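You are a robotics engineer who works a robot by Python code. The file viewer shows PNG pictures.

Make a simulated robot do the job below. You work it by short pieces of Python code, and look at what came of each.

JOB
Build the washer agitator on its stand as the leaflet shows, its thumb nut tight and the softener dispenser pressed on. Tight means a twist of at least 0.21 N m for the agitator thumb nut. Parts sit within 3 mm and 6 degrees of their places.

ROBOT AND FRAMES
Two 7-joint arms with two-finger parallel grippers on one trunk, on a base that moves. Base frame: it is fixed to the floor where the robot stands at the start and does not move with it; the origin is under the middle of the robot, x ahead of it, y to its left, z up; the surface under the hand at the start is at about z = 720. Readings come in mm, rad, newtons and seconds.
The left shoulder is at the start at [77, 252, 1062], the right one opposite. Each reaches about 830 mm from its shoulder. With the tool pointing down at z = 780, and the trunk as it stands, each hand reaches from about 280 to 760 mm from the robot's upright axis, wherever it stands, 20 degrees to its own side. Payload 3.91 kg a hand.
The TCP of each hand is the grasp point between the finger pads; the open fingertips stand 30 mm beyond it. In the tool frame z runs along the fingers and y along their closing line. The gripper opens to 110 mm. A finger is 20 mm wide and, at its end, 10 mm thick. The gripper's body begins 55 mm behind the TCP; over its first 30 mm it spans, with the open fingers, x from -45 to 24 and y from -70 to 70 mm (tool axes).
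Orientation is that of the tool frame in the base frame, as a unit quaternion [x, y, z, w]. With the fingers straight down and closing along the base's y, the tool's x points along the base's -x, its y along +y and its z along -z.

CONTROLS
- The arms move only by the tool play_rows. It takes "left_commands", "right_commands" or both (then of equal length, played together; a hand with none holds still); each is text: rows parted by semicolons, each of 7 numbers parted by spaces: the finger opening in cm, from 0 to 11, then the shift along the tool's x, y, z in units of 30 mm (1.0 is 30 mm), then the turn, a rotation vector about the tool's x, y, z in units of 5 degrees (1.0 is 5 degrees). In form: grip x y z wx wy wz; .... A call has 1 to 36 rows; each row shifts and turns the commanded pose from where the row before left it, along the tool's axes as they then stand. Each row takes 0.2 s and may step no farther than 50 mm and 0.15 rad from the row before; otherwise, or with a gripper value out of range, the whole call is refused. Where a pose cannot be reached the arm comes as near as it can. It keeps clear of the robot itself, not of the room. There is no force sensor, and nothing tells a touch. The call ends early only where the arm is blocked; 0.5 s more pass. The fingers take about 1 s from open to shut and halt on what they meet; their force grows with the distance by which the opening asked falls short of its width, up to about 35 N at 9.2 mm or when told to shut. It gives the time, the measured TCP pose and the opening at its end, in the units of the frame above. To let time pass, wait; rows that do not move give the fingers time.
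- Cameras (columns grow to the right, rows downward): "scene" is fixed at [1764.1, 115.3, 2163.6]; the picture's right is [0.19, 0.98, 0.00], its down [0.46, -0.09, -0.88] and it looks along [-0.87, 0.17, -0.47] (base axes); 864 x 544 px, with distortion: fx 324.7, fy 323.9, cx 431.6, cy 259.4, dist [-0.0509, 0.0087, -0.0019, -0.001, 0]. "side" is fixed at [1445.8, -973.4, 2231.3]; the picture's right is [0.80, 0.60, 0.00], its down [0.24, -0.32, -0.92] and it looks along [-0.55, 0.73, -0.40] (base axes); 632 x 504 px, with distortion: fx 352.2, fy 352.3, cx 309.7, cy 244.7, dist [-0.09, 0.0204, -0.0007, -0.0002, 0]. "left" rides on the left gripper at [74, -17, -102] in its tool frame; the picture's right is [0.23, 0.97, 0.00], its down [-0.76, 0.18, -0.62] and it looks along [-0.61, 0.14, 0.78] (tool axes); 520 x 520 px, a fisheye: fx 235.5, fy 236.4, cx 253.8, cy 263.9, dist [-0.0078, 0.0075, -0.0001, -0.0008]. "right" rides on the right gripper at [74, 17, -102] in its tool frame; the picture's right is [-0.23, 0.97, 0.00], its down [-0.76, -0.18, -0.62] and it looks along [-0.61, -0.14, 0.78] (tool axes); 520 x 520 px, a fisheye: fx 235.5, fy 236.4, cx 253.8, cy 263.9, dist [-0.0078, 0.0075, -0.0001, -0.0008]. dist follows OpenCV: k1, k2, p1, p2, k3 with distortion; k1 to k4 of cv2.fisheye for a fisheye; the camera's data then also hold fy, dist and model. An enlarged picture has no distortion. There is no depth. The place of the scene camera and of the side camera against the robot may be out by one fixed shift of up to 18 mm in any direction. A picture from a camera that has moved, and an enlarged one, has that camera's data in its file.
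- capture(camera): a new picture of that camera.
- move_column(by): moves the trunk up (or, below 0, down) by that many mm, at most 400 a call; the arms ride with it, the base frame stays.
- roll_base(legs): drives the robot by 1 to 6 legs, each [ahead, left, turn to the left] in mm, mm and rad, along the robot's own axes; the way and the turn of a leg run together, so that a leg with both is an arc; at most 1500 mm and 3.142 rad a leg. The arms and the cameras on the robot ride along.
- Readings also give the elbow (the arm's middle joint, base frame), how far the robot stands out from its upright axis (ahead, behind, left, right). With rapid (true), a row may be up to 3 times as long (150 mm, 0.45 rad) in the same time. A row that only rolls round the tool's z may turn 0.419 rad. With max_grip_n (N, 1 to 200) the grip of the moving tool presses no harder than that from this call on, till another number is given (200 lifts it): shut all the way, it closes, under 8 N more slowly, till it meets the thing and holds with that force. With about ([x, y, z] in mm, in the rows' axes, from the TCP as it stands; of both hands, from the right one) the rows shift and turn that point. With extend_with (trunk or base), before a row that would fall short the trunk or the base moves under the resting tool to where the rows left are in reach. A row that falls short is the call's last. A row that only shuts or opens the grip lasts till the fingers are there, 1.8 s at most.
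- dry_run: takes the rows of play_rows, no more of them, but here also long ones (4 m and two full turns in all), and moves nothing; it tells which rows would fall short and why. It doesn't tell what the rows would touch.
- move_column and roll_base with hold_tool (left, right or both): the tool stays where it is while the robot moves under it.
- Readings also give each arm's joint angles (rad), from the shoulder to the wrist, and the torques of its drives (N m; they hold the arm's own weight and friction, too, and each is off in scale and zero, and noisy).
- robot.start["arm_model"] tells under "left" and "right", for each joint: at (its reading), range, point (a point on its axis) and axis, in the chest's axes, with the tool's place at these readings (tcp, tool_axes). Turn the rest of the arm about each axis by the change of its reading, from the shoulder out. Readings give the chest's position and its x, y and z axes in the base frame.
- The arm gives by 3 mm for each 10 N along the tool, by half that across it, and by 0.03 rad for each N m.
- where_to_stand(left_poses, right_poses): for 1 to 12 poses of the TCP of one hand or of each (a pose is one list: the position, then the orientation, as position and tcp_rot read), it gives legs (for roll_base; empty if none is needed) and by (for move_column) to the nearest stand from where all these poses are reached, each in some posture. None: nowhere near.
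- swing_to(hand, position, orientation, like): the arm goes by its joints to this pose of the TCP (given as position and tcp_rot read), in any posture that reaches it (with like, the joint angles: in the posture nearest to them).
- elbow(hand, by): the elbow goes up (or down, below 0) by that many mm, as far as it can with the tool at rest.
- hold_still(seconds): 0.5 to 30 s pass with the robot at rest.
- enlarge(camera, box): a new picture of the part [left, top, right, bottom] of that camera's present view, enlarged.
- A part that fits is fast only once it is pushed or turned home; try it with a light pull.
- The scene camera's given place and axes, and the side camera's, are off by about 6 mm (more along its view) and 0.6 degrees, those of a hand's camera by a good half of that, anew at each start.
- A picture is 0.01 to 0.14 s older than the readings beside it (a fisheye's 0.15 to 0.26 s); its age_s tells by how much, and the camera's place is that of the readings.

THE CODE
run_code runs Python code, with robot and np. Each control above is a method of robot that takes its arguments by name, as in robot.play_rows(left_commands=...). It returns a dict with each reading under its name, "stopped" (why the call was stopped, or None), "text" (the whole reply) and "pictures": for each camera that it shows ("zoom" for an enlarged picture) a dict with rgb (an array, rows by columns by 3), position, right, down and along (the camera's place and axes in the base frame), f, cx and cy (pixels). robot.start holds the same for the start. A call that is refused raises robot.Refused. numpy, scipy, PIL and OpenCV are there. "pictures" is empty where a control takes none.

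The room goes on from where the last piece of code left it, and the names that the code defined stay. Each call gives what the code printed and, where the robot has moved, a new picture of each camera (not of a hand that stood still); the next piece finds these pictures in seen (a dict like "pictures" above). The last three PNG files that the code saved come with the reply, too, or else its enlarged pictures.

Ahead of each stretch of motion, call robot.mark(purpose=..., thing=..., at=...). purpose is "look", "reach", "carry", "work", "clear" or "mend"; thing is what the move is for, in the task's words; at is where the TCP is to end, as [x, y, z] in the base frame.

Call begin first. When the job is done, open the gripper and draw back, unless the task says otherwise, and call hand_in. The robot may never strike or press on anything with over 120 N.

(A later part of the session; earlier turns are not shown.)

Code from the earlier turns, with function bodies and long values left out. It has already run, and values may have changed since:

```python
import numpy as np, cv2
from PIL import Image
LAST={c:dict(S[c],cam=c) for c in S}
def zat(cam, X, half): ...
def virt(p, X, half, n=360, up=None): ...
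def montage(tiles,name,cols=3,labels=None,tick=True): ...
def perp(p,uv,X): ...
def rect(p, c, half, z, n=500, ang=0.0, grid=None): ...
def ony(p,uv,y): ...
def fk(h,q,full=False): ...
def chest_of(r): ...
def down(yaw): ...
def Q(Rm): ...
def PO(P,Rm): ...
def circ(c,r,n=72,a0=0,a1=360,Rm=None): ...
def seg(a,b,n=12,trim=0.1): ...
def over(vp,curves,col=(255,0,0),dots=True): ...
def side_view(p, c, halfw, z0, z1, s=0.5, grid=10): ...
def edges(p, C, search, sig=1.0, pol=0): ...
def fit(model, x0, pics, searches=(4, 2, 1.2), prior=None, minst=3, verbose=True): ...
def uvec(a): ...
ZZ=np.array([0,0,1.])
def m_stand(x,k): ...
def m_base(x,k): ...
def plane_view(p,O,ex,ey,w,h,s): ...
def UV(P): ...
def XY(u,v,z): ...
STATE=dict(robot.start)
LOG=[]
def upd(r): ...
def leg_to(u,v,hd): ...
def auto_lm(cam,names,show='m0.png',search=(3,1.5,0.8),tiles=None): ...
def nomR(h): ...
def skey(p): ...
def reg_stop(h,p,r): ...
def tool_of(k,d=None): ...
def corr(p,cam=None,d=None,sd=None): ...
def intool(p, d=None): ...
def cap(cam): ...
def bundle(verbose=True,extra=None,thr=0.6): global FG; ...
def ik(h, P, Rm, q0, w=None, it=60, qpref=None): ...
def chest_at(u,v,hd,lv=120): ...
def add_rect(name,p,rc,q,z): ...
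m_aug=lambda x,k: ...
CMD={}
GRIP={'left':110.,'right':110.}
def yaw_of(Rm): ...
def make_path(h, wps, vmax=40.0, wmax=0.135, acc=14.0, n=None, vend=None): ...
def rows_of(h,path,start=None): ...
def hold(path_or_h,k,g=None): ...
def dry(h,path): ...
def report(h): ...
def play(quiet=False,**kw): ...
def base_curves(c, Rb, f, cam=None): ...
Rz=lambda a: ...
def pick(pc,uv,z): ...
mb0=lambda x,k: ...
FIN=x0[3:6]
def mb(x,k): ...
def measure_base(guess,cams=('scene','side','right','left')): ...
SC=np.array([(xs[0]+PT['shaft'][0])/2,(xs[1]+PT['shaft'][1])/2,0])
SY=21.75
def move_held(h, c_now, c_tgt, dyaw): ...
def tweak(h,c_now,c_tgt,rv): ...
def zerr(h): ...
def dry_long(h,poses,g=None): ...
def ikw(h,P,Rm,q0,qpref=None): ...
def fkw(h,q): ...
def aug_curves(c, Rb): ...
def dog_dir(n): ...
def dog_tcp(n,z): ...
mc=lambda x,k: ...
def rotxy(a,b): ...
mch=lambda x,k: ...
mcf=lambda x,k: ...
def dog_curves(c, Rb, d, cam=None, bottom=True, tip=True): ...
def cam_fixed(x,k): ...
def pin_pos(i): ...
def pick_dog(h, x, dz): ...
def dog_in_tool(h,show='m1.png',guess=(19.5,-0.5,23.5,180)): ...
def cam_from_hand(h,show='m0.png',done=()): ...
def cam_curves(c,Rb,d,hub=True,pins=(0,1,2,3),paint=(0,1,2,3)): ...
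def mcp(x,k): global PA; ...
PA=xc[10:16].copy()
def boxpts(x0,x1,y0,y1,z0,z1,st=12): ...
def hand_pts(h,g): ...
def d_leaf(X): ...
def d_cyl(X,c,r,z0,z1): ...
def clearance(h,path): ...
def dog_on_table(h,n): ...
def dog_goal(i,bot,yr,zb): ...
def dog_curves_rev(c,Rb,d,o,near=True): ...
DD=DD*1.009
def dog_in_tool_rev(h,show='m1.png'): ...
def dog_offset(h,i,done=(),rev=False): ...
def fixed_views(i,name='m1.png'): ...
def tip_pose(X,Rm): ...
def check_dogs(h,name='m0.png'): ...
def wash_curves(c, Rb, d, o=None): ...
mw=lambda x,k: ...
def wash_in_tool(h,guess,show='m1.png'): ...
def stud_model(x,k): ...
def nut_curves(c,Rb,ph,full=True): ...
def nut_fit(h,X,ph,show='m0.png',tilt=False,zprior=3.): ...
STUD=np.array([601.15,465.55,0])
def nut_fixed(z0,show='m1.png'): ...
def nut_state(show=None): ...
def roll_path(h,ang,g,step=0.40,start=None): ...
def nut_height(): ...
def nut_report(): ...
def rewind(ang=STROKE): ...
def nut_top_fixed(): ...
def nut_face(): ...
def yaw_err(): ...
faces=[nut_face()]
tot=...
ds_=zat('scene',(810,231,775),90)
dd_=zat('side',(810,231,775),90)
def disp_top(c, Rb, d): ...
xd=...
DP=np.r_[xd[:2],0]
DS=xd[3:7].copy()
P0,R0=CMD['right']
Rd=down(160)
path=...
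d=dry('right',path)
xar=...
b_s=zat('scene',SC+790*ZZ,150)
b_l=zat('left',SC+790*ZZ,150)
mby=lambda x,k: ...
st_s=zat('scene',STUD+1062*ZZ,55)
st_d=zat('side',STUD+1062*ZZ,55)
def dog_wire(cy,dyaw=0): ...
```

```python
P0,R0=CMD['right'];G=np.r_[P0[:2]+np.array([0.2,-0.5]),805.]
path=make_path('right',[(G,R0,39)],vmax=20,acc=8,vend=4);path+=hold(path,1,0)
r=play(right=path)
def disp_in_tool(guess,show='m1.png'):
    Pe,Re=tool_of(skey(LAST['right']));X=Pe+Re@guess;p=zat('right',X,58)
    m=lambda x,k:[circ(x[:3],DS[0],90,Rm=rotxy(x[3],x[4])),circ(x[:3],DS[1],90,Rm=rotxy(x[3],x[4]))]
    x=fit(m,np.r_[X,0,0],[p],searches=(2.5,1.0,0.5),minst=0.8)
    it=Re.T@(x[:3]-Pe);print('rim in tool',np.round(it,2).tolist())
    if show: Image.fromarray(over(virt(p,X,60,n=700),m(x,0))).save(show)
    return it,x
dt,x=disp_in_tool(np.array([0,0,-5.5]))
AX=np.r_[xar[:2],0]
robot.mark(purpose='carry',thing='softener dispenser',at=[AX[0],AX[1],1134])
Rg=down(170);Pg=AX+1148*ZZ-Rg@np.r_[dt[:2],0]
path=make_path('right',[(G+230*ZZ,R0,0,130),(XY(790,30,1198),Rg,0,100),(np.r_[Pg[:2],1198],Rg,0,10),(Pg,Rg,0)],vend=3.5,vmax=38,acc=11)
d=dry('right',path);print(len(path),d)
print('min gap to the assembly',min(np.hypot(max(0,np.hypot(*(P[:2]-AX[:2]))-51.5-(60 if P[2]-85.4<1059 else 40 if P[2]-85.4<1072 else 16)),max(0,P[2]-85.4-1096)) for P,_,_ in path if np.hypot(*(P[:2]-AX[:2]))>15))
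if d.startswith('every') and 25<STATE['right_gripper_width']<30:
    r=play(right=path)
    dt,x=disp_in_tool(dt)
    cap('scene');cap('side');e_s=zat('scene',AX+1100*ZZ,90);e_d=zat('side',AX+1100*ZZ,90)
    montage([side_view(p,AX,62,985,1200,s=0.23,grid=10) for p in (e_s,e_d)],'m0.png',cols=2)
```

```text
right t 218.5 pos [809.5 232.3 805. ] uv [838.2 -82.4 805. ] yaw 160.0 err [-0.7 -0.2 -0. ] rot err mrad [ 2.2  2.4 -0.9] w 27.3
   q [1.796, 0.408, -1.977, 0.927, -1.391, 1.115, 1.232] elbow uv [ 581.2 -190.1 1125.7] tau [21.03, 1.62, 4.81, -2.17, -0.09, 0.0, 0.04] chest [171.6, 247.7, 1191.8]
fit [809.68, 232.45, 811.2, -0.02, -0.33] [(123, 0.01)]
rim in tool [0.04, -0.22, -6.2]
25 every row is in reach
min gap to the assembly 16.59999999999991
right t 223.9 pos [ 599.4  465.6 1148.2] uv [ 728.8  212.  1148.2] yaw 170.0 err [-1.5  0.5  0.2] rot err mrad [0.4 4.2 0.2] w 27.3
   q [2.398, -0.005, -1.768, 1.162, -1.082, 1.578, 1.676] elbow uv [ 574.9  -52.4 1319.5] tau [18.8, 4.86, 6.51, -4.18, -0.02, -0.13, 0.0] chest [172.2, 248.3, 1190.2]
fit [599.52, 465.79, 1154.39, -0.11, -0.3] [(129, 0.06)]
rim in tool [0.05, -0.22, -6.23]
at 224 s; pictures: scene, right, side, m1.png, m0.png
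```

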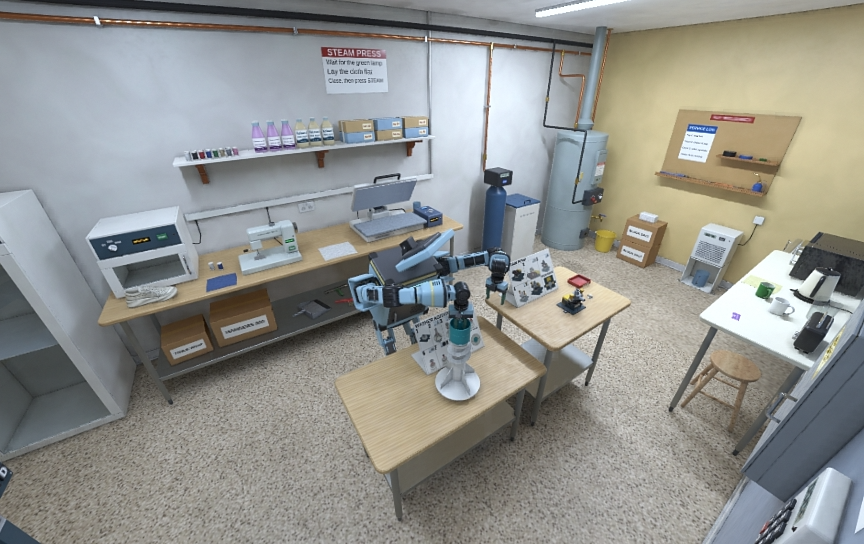

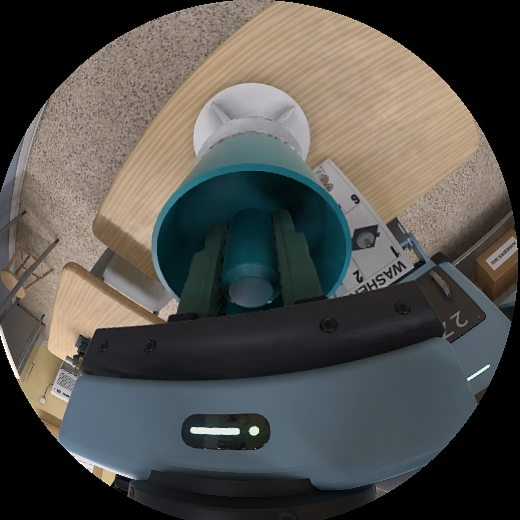

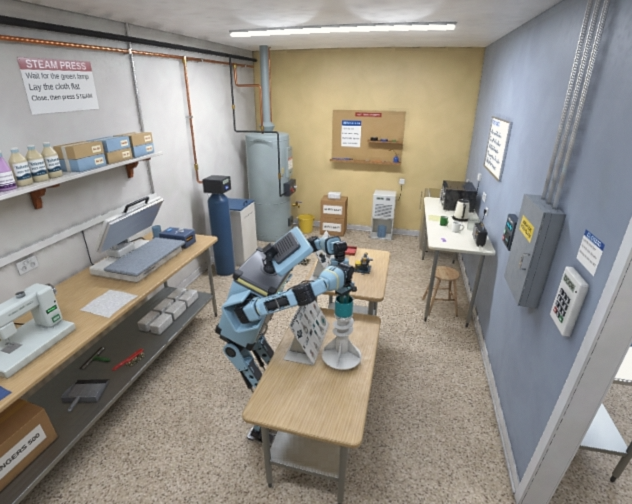

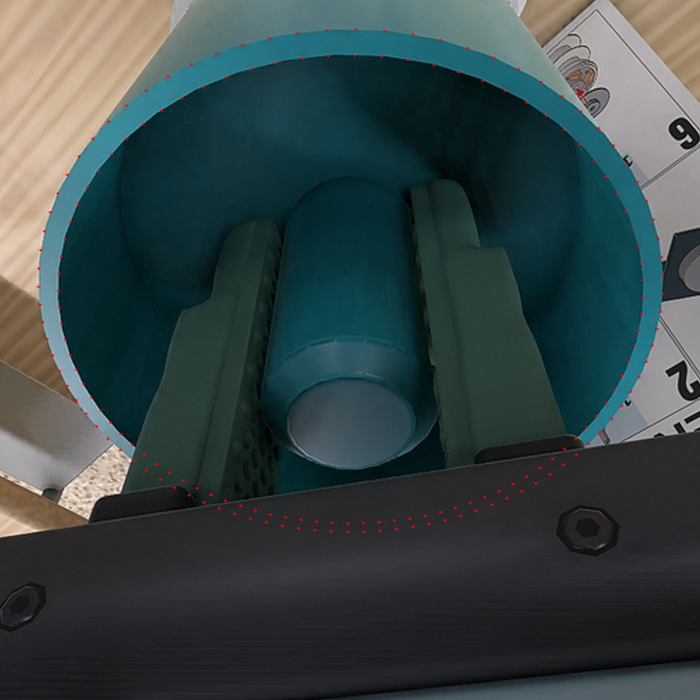

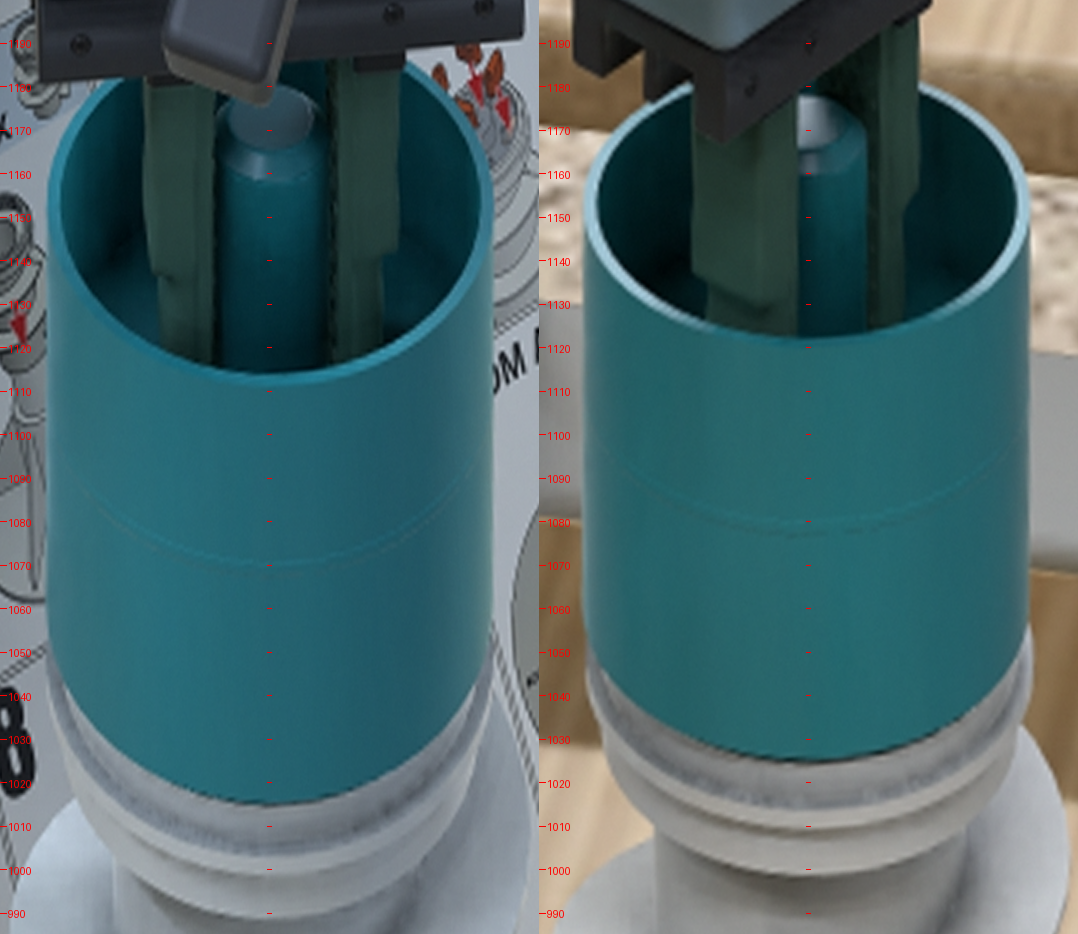

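```python
def sil(c0,c1,r,pc,n=20):
    d=np.array(c0)-pc['position'];d[2]=0;d/=np.linalg.norm(d);a=np.array([d[1],-d[0],0])
    return [seg(np.array(c0)+s*r*a,np.array(c1)+s*r*a,n,0.05) for s in(-1,1)]
def near_arc(c,r,pc,w=80,n=50):
    v=pc['position']-np.array(c);a=np.degrees(np.arctan2(v[1],v[0]));return circ(c,r,n,a-w,a+w)
def disp_fixed(guess,ps,name='m0.png'):
    pcs=[corr(p) for p in ps]
    def m(x,k):
        b=np.array(x[:3]);Rb=rotxy(x[3],x[4]);t=b+Rb@(91.3*ZZ)
        return sil(b,t,x[5],pcs[k])+[near_arc(b,x[5],pcs[k]),circ(t,x[5],80,Rm=Rb),circ(t,x[5]-3.05,80,Rm=Rb)]
    x=fit(m,np.r_[guess,0,0,51.4],ps,searches=(2,1.2,0.8))
    def ma(y,k): return [near_arc(np.r_[y[:2],y[2]],y[3],pcs[k],w=95),near_arc(np.r_[y[:2],y[4]],y[5],pcs[k],w=70)]
    y=fit(ma,[AX[0],AX[1],1044.5,51.4,1034,48],ps,searches=(2,1.2,0.8))
    montage([over(virt(p,AX+1085*ZZ,75,n=540),m(x,k)+ma(y,k)) for k,p in enumerate(ps)],name,cols=2)
    print('dispenser bottom',x[:3],'bead',y[:3],'offset',np.round(x[:2]-y[:2],2).tolist(),'to rim fit',np.round(x[:2]-AX[:2],2).tolist());return x,y
xe,ye=disp_fixed([600.5,465.5,1062.7],[e_s,e_d])
```

```text
fit [600.39, 465.39, 1062.46, -0.37, -0.45, 51.33] [(204, 0.12), (185, 0.2)]
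fit [600.86, 465.35, 1047.09, 51.42, 1033.72, 47.61] [(87, 0.1), (93, 0.14)]
dispenser bottom [ 600.4  465.4 1062.5] bead [ 600.9  465.3 1047.1] offset [-0.47, 0.04] to rim fit [-0.59, 0.04]
at 224 s; pictures: m0.png
```

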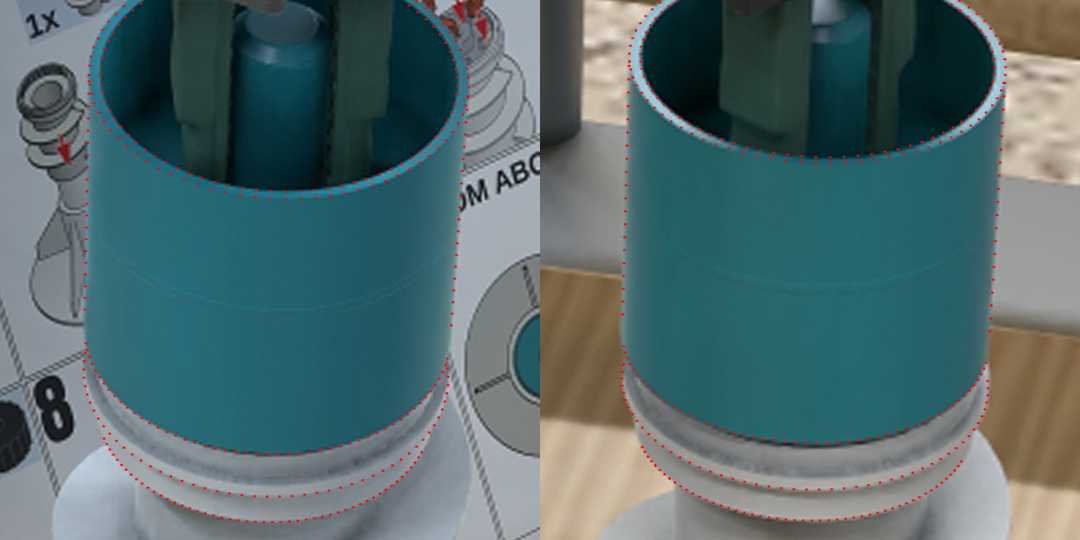

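```python
Pt,Rt=tweak('right',xe[:3],xe[:3]+np.array([0.5,-0.05,0]),[0.002,0.003,0])
r=play(right=make_path('right',[(Pt-1.2*ZZ,Rt,0,1.0),(Pt-7*ZZ,Rt,0)],vmax=2.5,acc=2))
dt,x=disp_in_tool(dt,show=None)
def look_disp(z):
    cap('scene');cap('side');ps=[zat(c,AX+1095*ZZ,90) for c in('scene','side')]
    x,y=disp_fixed([AX[0],AX[1],z],ps)
    montage([side_view(p,AX,62,985,1090,s=0.23,grid=5) for p in ps],'m1.png',cols=2);return x,y
xe,ye=look_disp(1056.5)
```

```text
right t 225.3 pos [ 600.3  465.  1140.6] uv [ 729.4  211.1 1140.6] yaw 170.1 err [-1.4  0.1 -0.4] rot err mrad [-1.9  1.   1.7] w 27.3
   q [2.388, 0.002, -1.773, 1.176, -1.089, 1.566, 1.681] elbow uv [ 575.   -54.5 1319.1] tau [19.25, 5.04, 6.77, -3.35, 0.0, -0.1, 0.1] chest [172.3, 248.2, 1190.2]
fit [600.4, 465.18, 1146.82, -0.12, -0.27] [(128, 0.05)]
rim in tool [0.05, -0.22, -6.23]
fit [601.47, 464.33, 1055.38, -0.64, -0.63, 51.38] [(197, 0.13), (193, 0.2)]
fit [600.47, 465.64, 1046.33, 50.98, 1033.44, 47.7] [(84, 0.08), (87, 0.21)]
dispenser bottom [ 601.5  464.3 1055.4] bead [ 600.5  465.6 1046.3] offset [1.0, -1.32] to rim fit [0.49, -1.01]
at 225 s; pictures: scene, right, side, m0.png, m1.png
```

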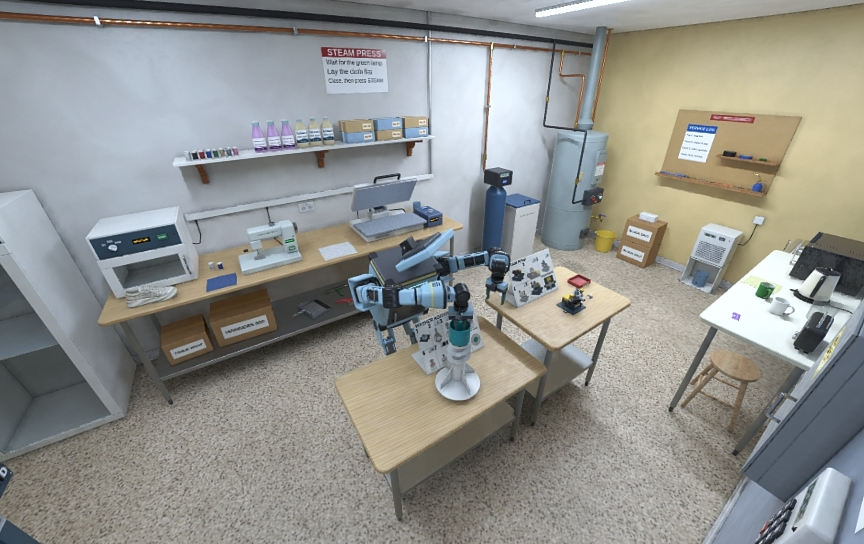

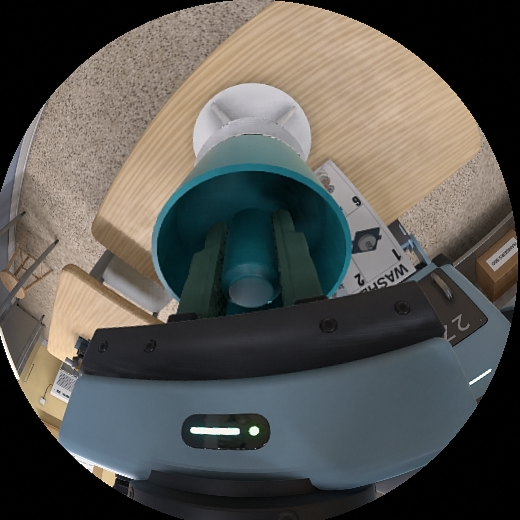

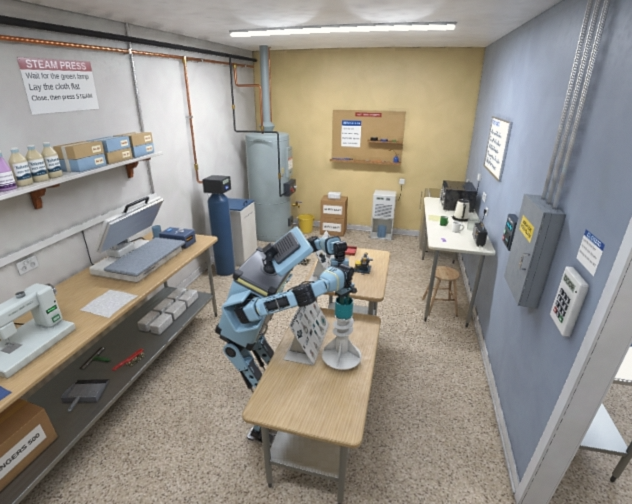

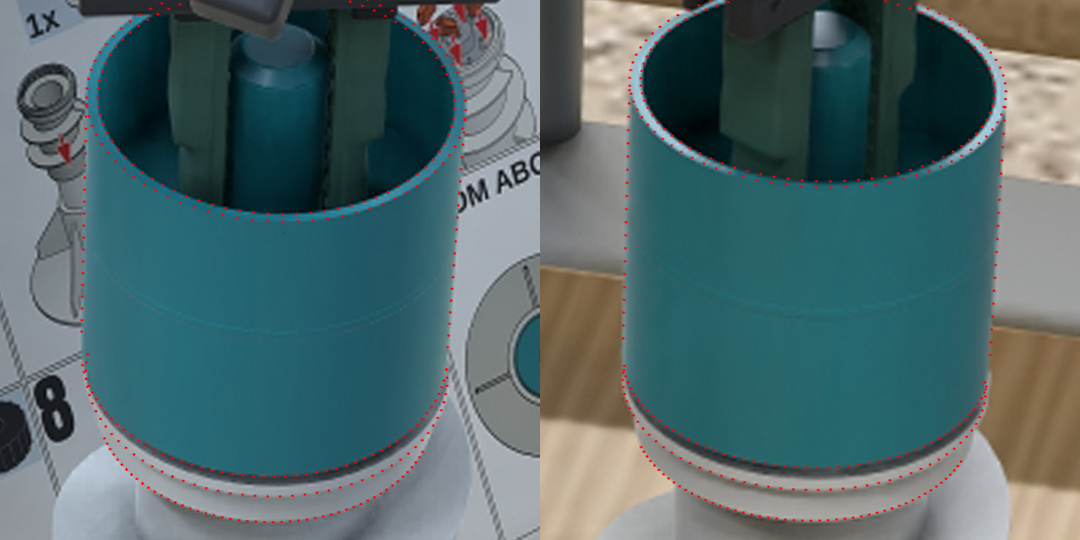

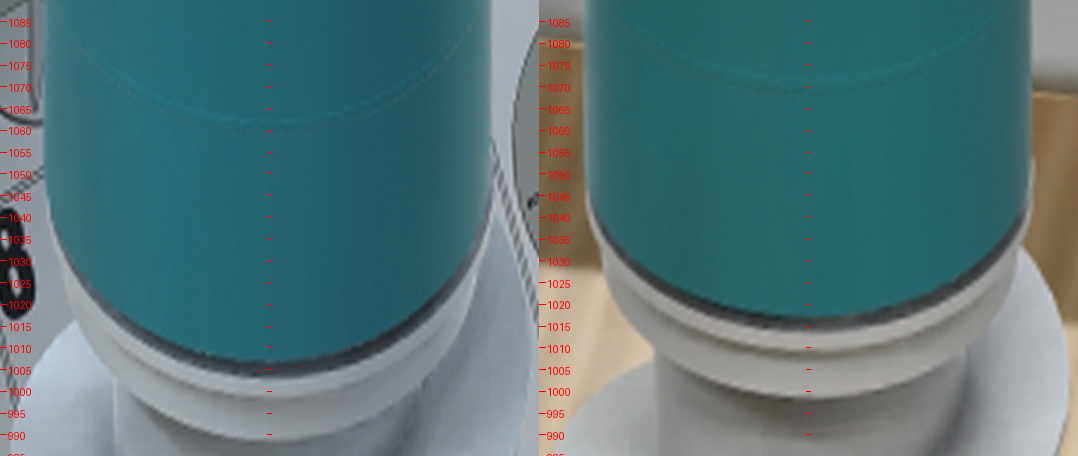

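```python
robot.mark(purpose='work',thing='softener dispenser',at=[601,465.3,1136])
P,R=CMD['right']
P_before=P.copy()
path=make_path('right',[(P+np.array([-0.3,0.6,-7.0]),None,None)],vmax=3.,acc=3.)
r=play(right=path)
print(look_disp(1052))
```

```text
right t 226.3 pos [ 600.5  464.7 1137. ] uv [ 729.4  210.8 1137. ] yaw 170.1 err [-0.9 -0.8  3. ] rot err mrad [-1.6  0.2  1.8] w 27.3
   q [2.382, 0.002, -1.777, 1.182, -1.093, 1.559, 1.682] elbow uv [ 576.   -56.3 1318.7] tau [17.1, 4.21, 5.42, -4.18, -0.06, 0.0, 0.03] chest [172.0, 248.2, 1190.3]
fit [601.41, 464.94, 1051.6, -0.25, -0.54, 51.3] [(204, 0.09), (193, 0.23)]
fit [600.37, 465.34, 1046.41, 51.09, 1033.38, 47.67] [(85, 0.09), (84, 0.21)]
dispenser bottom [ 601.4  464.9 1051.6] bead [ 600.4  465.3 1046.4] offset [1.04, -0.4] to rim fit [0.43, -0.4]
(array([ 601.4,  464.9, 1051.6,   -0.2,   -0.5,   51.3]), array([ 600.4,  465.3, 1046.4,   51.1, 1033.4,   47.7]))
at 226 s; pictures: scene, right, side, m0.png, m1.png
```

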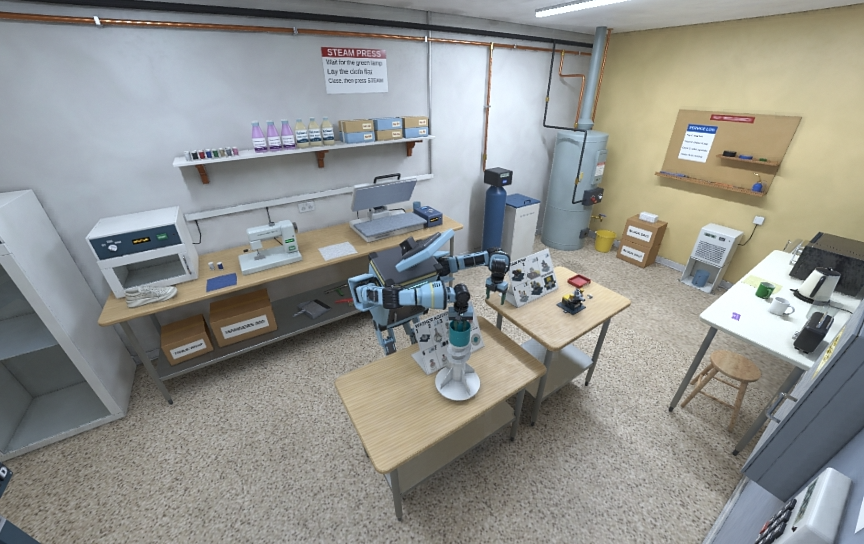

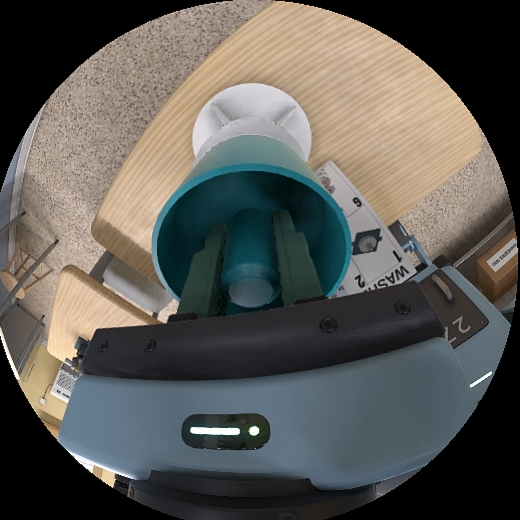

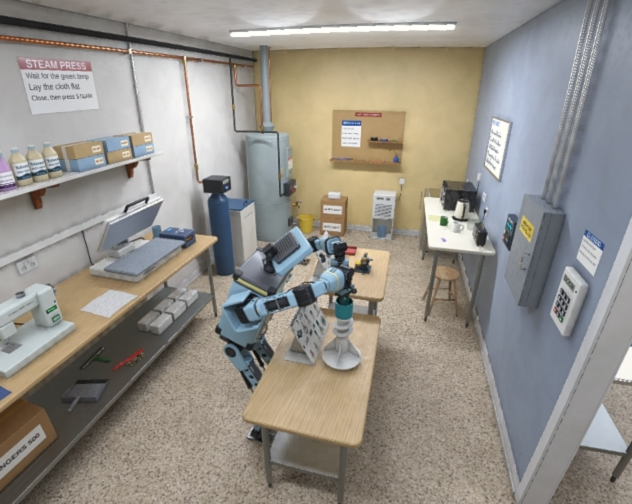

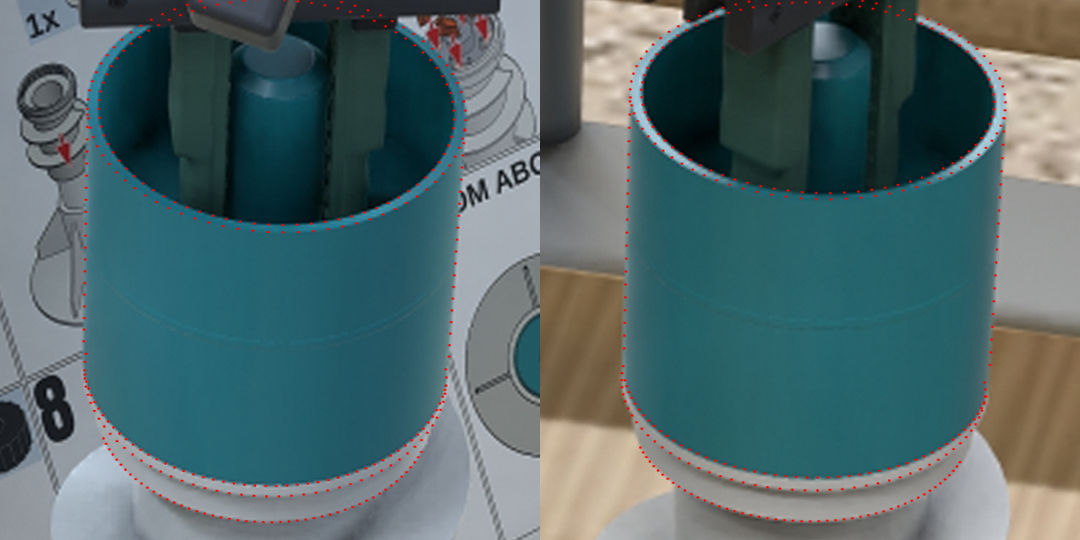

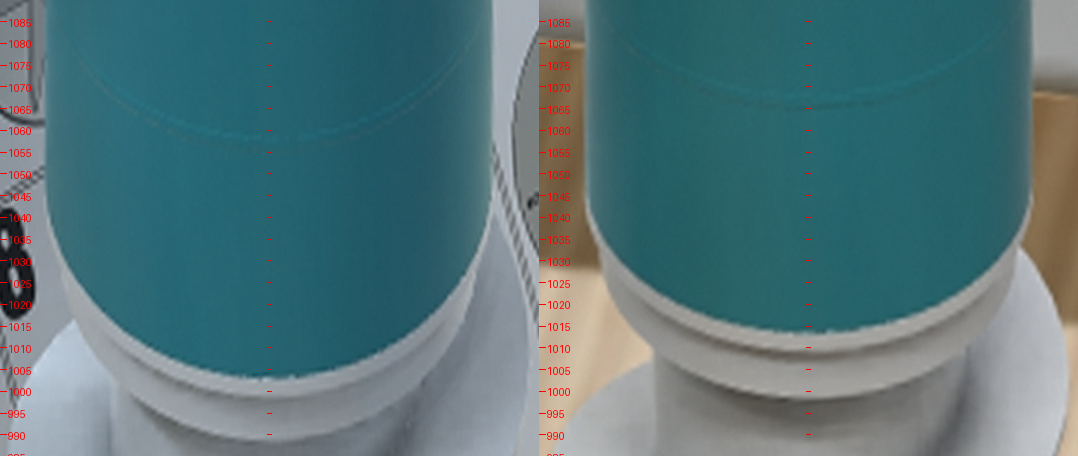

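```python
P,R=CMD['right']
path=make_path('right',[(P+np.array([0,0,-6.5]),None,None)],vmax=3.,acc=3.)
r=play(right=path)
print(look_disp(1051))
print(disp_in_tool(dt,show=None))
```

```text
right t 227.4 pos [ 600.4  464.7 1136.9] uv [ 729.4  210.8 1136.9] yaw 170.1 err [-1.  -0.8  9.4] rot err mrad [-1.6 -0.9  1.7] w 27.3
   q [2.379, -0.002, -1.777, 1.173, -1.094, 1.56, 1.679] elbow uv [ 576.4  -56.6 1316.5] tau [9.54, 1.47, 0.73, -1.04, 0.09, -0.23, -0.02] chest [172.0, 247.2, 1191.4]
fit [601.4, 464.93, 1051.62, -0.24, -0.58, 51.31] [(201, 0.09), (189, 0.21)]
fit [600.33, 465.34, 1046.4, 51.09, 1033.42, 47.7] [(85, 0.1), (84, 0.21)]
dispenser bottom [ 601.4  464.9 1051.6] bead [ 600.3  465.3 1046.4] offset [1.08, -0.41] to rim fit [0.42, -0.41]
(array([ 601.4,  464.9, 1051.6,   -0.2,   -0.6,   51.3]), array([ 600.3,  465.3, 1046.4,   51.1, 1033.4,   47.7]))
fit [600.5, 464.88, 1143.18, -0.06, -0.3] [(127, 0.05)]
rim in tool [0.04, -0.23, -6.24]
(array([ 0. , -0.2, -6.2]), array([ 600.5,  464.9, 1143.2,   -0.1,   -0.3]))
at 227 s; pictures: scene, side, m0.png, m1.png
```

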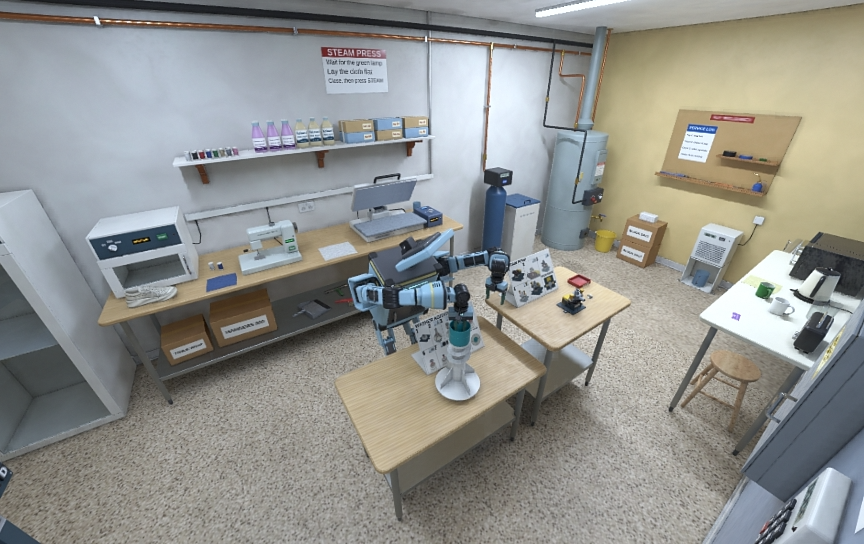

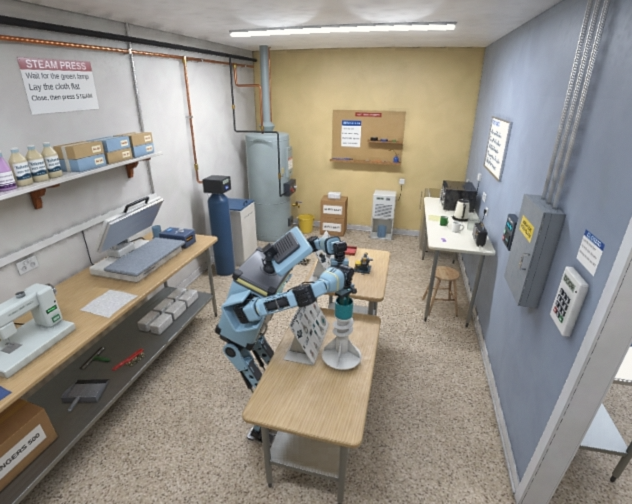

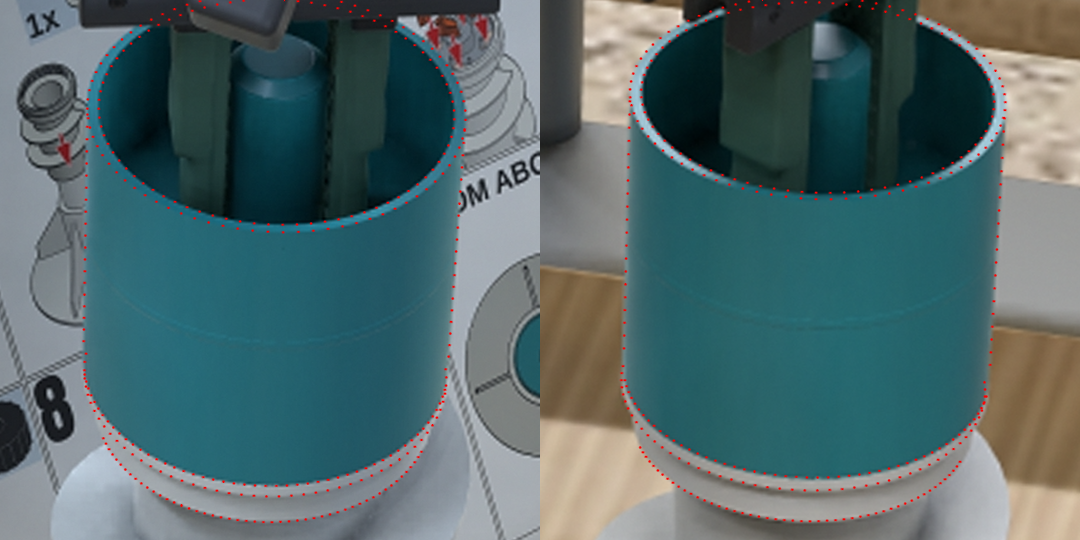

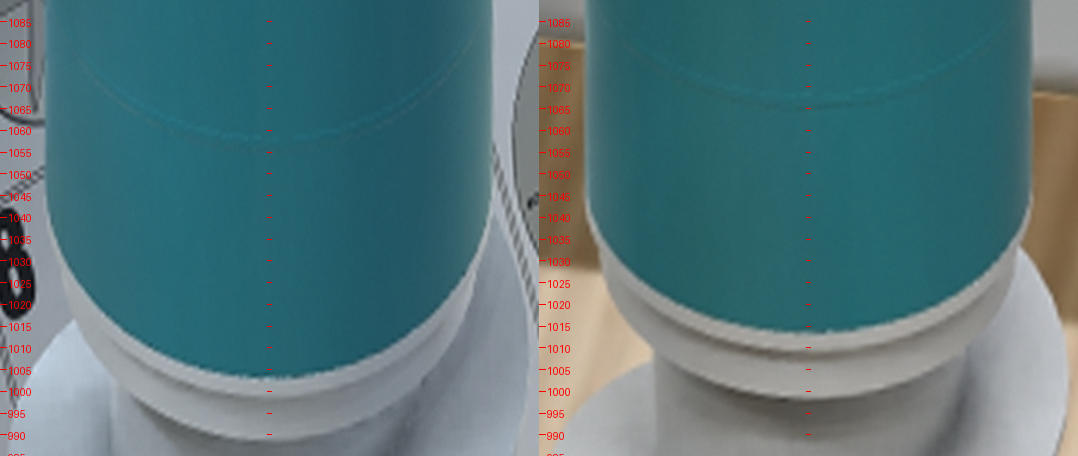

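```python
ims=[]
for c in ('scene','side'):
    for sgn in (-1,0,1):
        pass
ps=[zat(c,AX+1050*ZZ,62) for c in('scene','side')]
montage([side_view(p,AX,62,995,1075,s=0.15,grid=5) for p in ps],'m1.png',cols=1)
```

```text
at 227 s; pictures: m1.png
```

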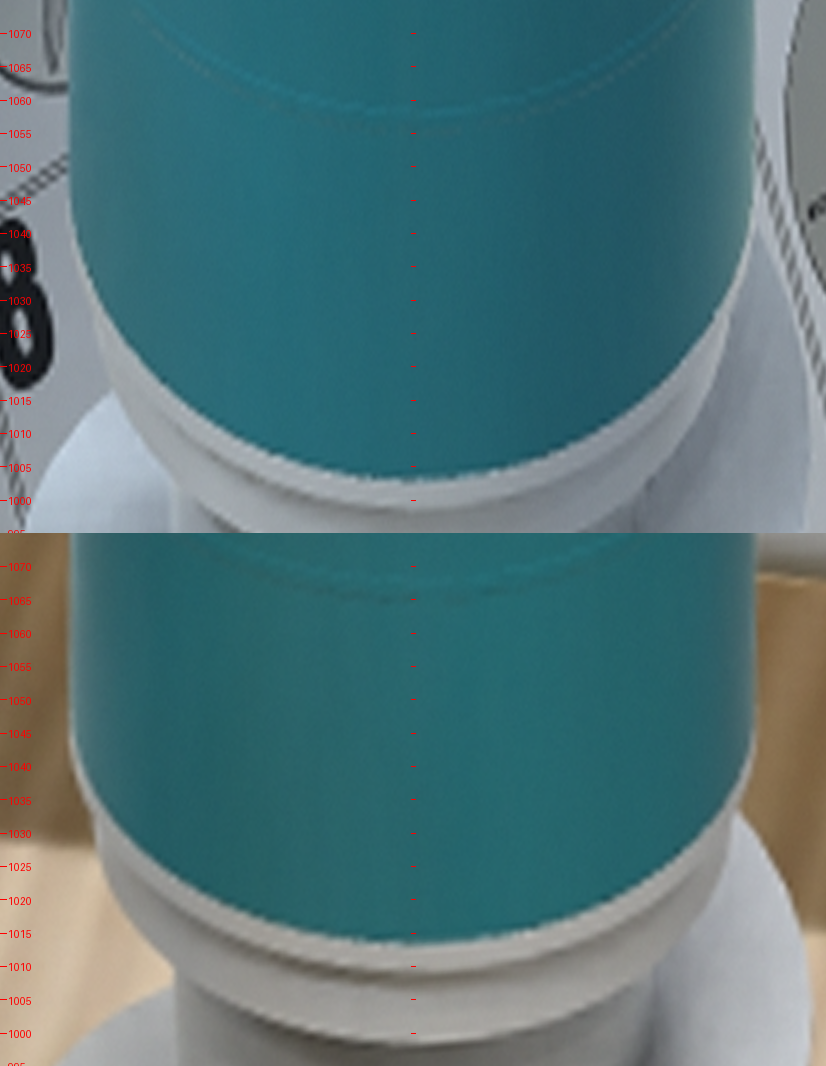

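```python
robot.mark(purpose='work',thing='softener dispenser',at=[601.4,465.5,1140])
P,R=CMD['right']
path=make_path('right',[(np.array([P[0],P[1],1140.2]),None,None)],vmax=5.,acc=4.)
r=play(right=path)
print(look_disp(1052))
print(disp_in_tool(dt,show=None))
```

```text
right t 228.5 pos [ 600.6  465.6 1138.2] uv [ 729.9  211.6 1138.2] yaw 170.1 err [-0.8  0.1 -2. ] rot err mrad [-0.8  0.8  1.1] w 27.3
   q [2.384, 0.002, -1.773, 1.18, -1.093, 1.562, 1.684] elbow uv [ 577.1  -56.5 1317.8] tau [21.12, 4.63, 8.48, -4.75, -0.02, -0.19, -0.01] chest [174.4, 247.7, 1191.1]
fit [601.23, 465.25, 1052.56, -0.34, -0.51, 51.31] [(209, 0.1), (187, 0.22)]
fit [600.42, 465.58, 1044.53, 50.74, 1034.42, 47.6] [(79, 0.16), (75, 0.15)]
dispenser bottom [ 601.2  465.3 1052.6] bead [ 600.4  465.6 1044.5] offset [0.81, -0.32] to rim fit [0.25, -0.09]
(array([ 601.2,  465.3, 1052.6,   -0.3,   -0.5,   51.3]), array([ 600.4,  465.6, 1044.5,   50.7, 1034.4,   47.6]))
fit [600.72, 465.82, 1144.44, -0.05, -0.28] [(127, 0.05)]
rim in tool [0.05, -0.23, -6.24]
(array([ 0.1, -0.2, -6.2]), array([ 600.7,  465.8, 1144.4,   -0. ,   -0.3]))
at 229 s; pictures: scene, side, m0.png, m1.png
```

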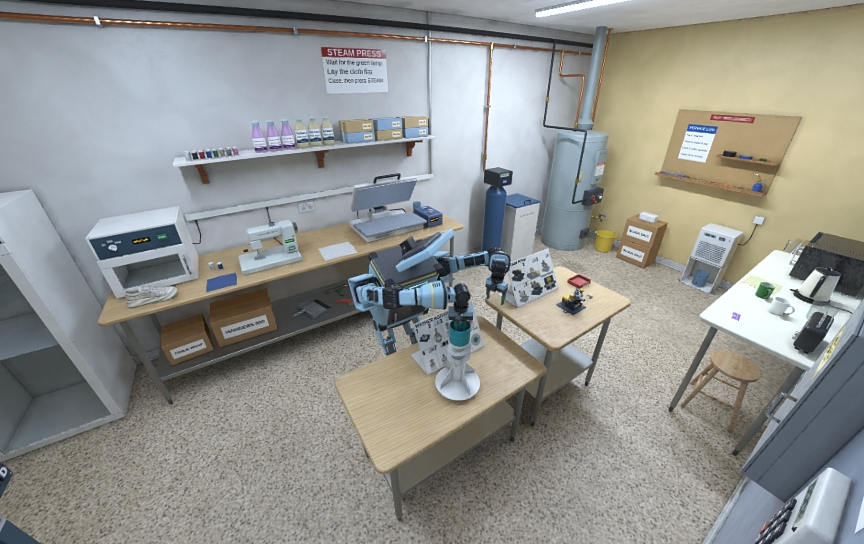

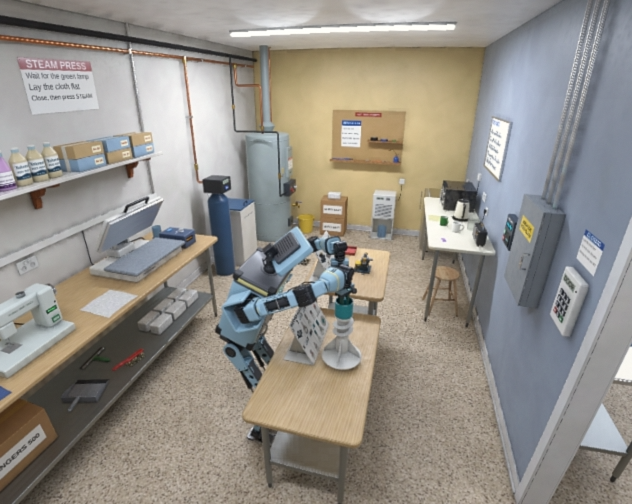

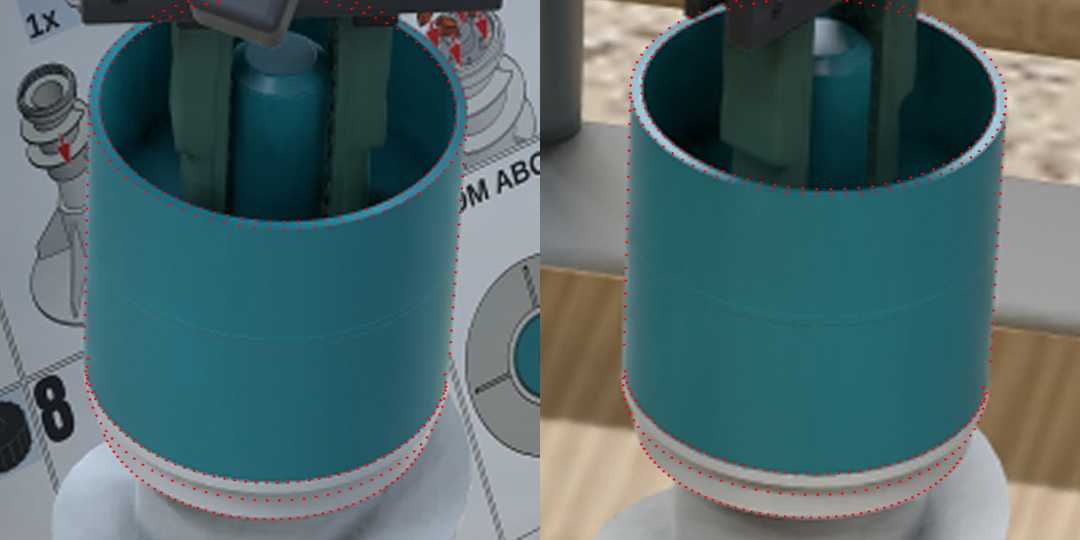

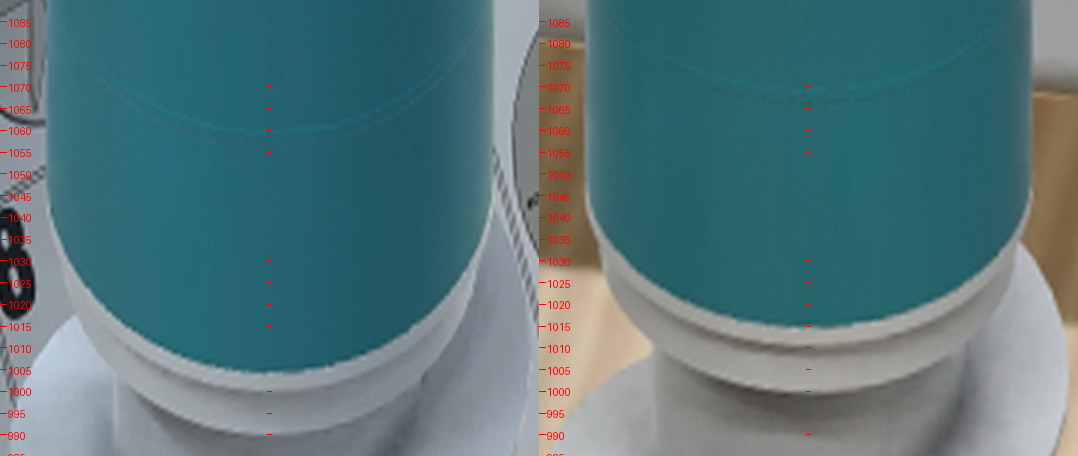

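```python
P,R=CMD['right']
P1=np.array([P[0],P[1],1136.5])
end=XY(650,-20,1230)
# test the way out first
saveC,saveG=CMD['right'],GRIP['right']
pa=make_path('right',[(P1,None,None)],vmax=3.,acc=4.)
pb=hold(pa,1,44.)
CMD['right']=(P1,R);GRIP['right']=44.
pc=make_path('right',[(np.array([P[0],P[1],1200.]),None,44.),(np.array([P[0],P[1],1235.]),None,50.,30),(end,None,80.)],vmax=40.,acc=12.)
CMD['right'],GRIP['right']=saveC,saveG
for p in pc: print(np.round(UV(p[0]),1),round(p[2],1))
print(dry('right',pa+pb+pc))
```

```text
[ 730.6  211.2 1142.7] 44.0
[ 730.6  211.2 1160.1] 44.0
[ 730.6  211.2 1188.7] 44.0
[ 729.8  208.9 1226. ] 48.7
[ 717.8  174.5 1234.2] 54.8
[ 705.1  138.  1233.4] 59.5
[ 692.3  101.5 1232.6] 64.2
[ 679.6   65.  1231.8] 69.0
[ 667.2   29.3 1231.1] 73.6
[ 657.8    2.3 1230.5] 77.1
[ 652.   -14.1 1230.1] 79.2
[ 650.  -20. 1230.] 80.0
every row is in reach
at 229 s; pictures: scene, side
```

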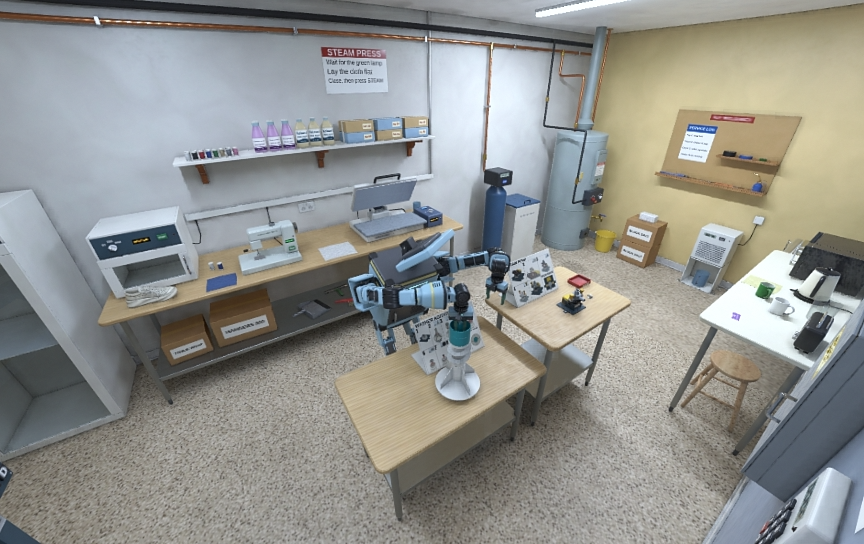

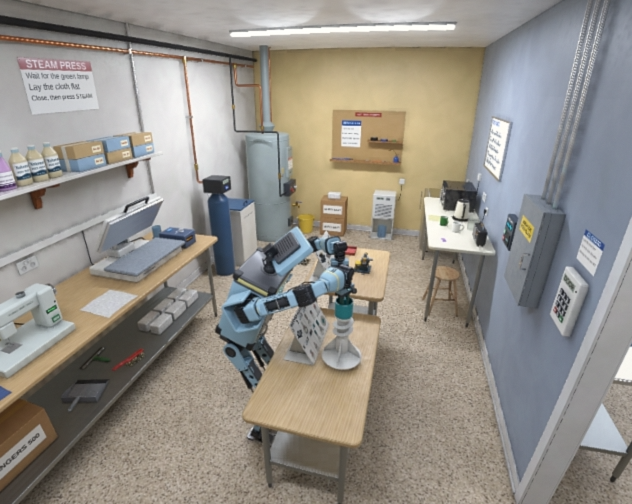

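```python
robot.mark(purpose='clear',thing='softener dispenser',at=[float(x) for x in end])
pa=make_path('right',[(P1,None,None)],vmax=3.,acc=4.)
r=play(right=pa+hold(pa,1,40.))
assert not r.get('stopped') and STATE['right_gripper_width']>36
pc=make_path('right',[(np.array([P[0],P[1],1200.]),None,40.),(np.array([P[0],P[1],1235.]),None,48.,30),(end,None,80.)],vmax=40.,acc=12.)
r=play(right=pc)
print(look_disp(1051.5))
```

```text
right t 229.4 pos [ 600.7  465.8 1135.2] uv [ 730.   211.7 1135.2] yaw 170.0 err [-0.7  0.3 -1.3] rot err mrad [-1.5 -0.8  0.4] w 40.4
   q [2.382, 0.0, -1.775, 1.182, -1.096, 1.559, 1.686] elbow uv [ 577.1  -56.5 1317.8] tau [18.38, 4.78, 6.44, -4.24, 0.04, -0.13, -0.01] chest [174.1, 247.5, 1191.4]
right t 232.1 pos [ 609.3  221.2 1231.2] uv [ 647.9  -18.9 1231.2] yaw 170.0 err [-2.4  0.3  1.2] rot err mrad [ 2.8 -2.   0. ] w 80.2
   q [2.608, 0.693, -1.705, 1.777, -1.016, 1.747, 1.653] elbow uv [ 492.3 -276.7 1348.6] tau [15.19, -2.34, 7.2, -4.27, -0.01, 0.0, -0.03] chest [172.9, 247.2, 1192.2]
fit [600.95, 465.37, 1051.58, -0.32, -0.5, 51.41] [(237, 0.13), (228, 0.24)]
fit [600.17, 465.74, 1043.85, 50.68, 1033.42, 47.63] [(75, 0.09), (73, 0.16)]
dispenser bottom [ 600.9  465.4 1051.6] bead [ 600.2  465.7 1043.9] offset [0.78, -0.37] to rim fit [-0.04, 0.03]
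(array([ 600.9,  465.4, 1051.6,   -0.3,   -0.5,   51.4]), array([ 600.2,  465.7, 1043.9,   50.7, 1033.4,   47.6]))
at 232 s; pictures: scene, right, side, m0.png, m1.png
```

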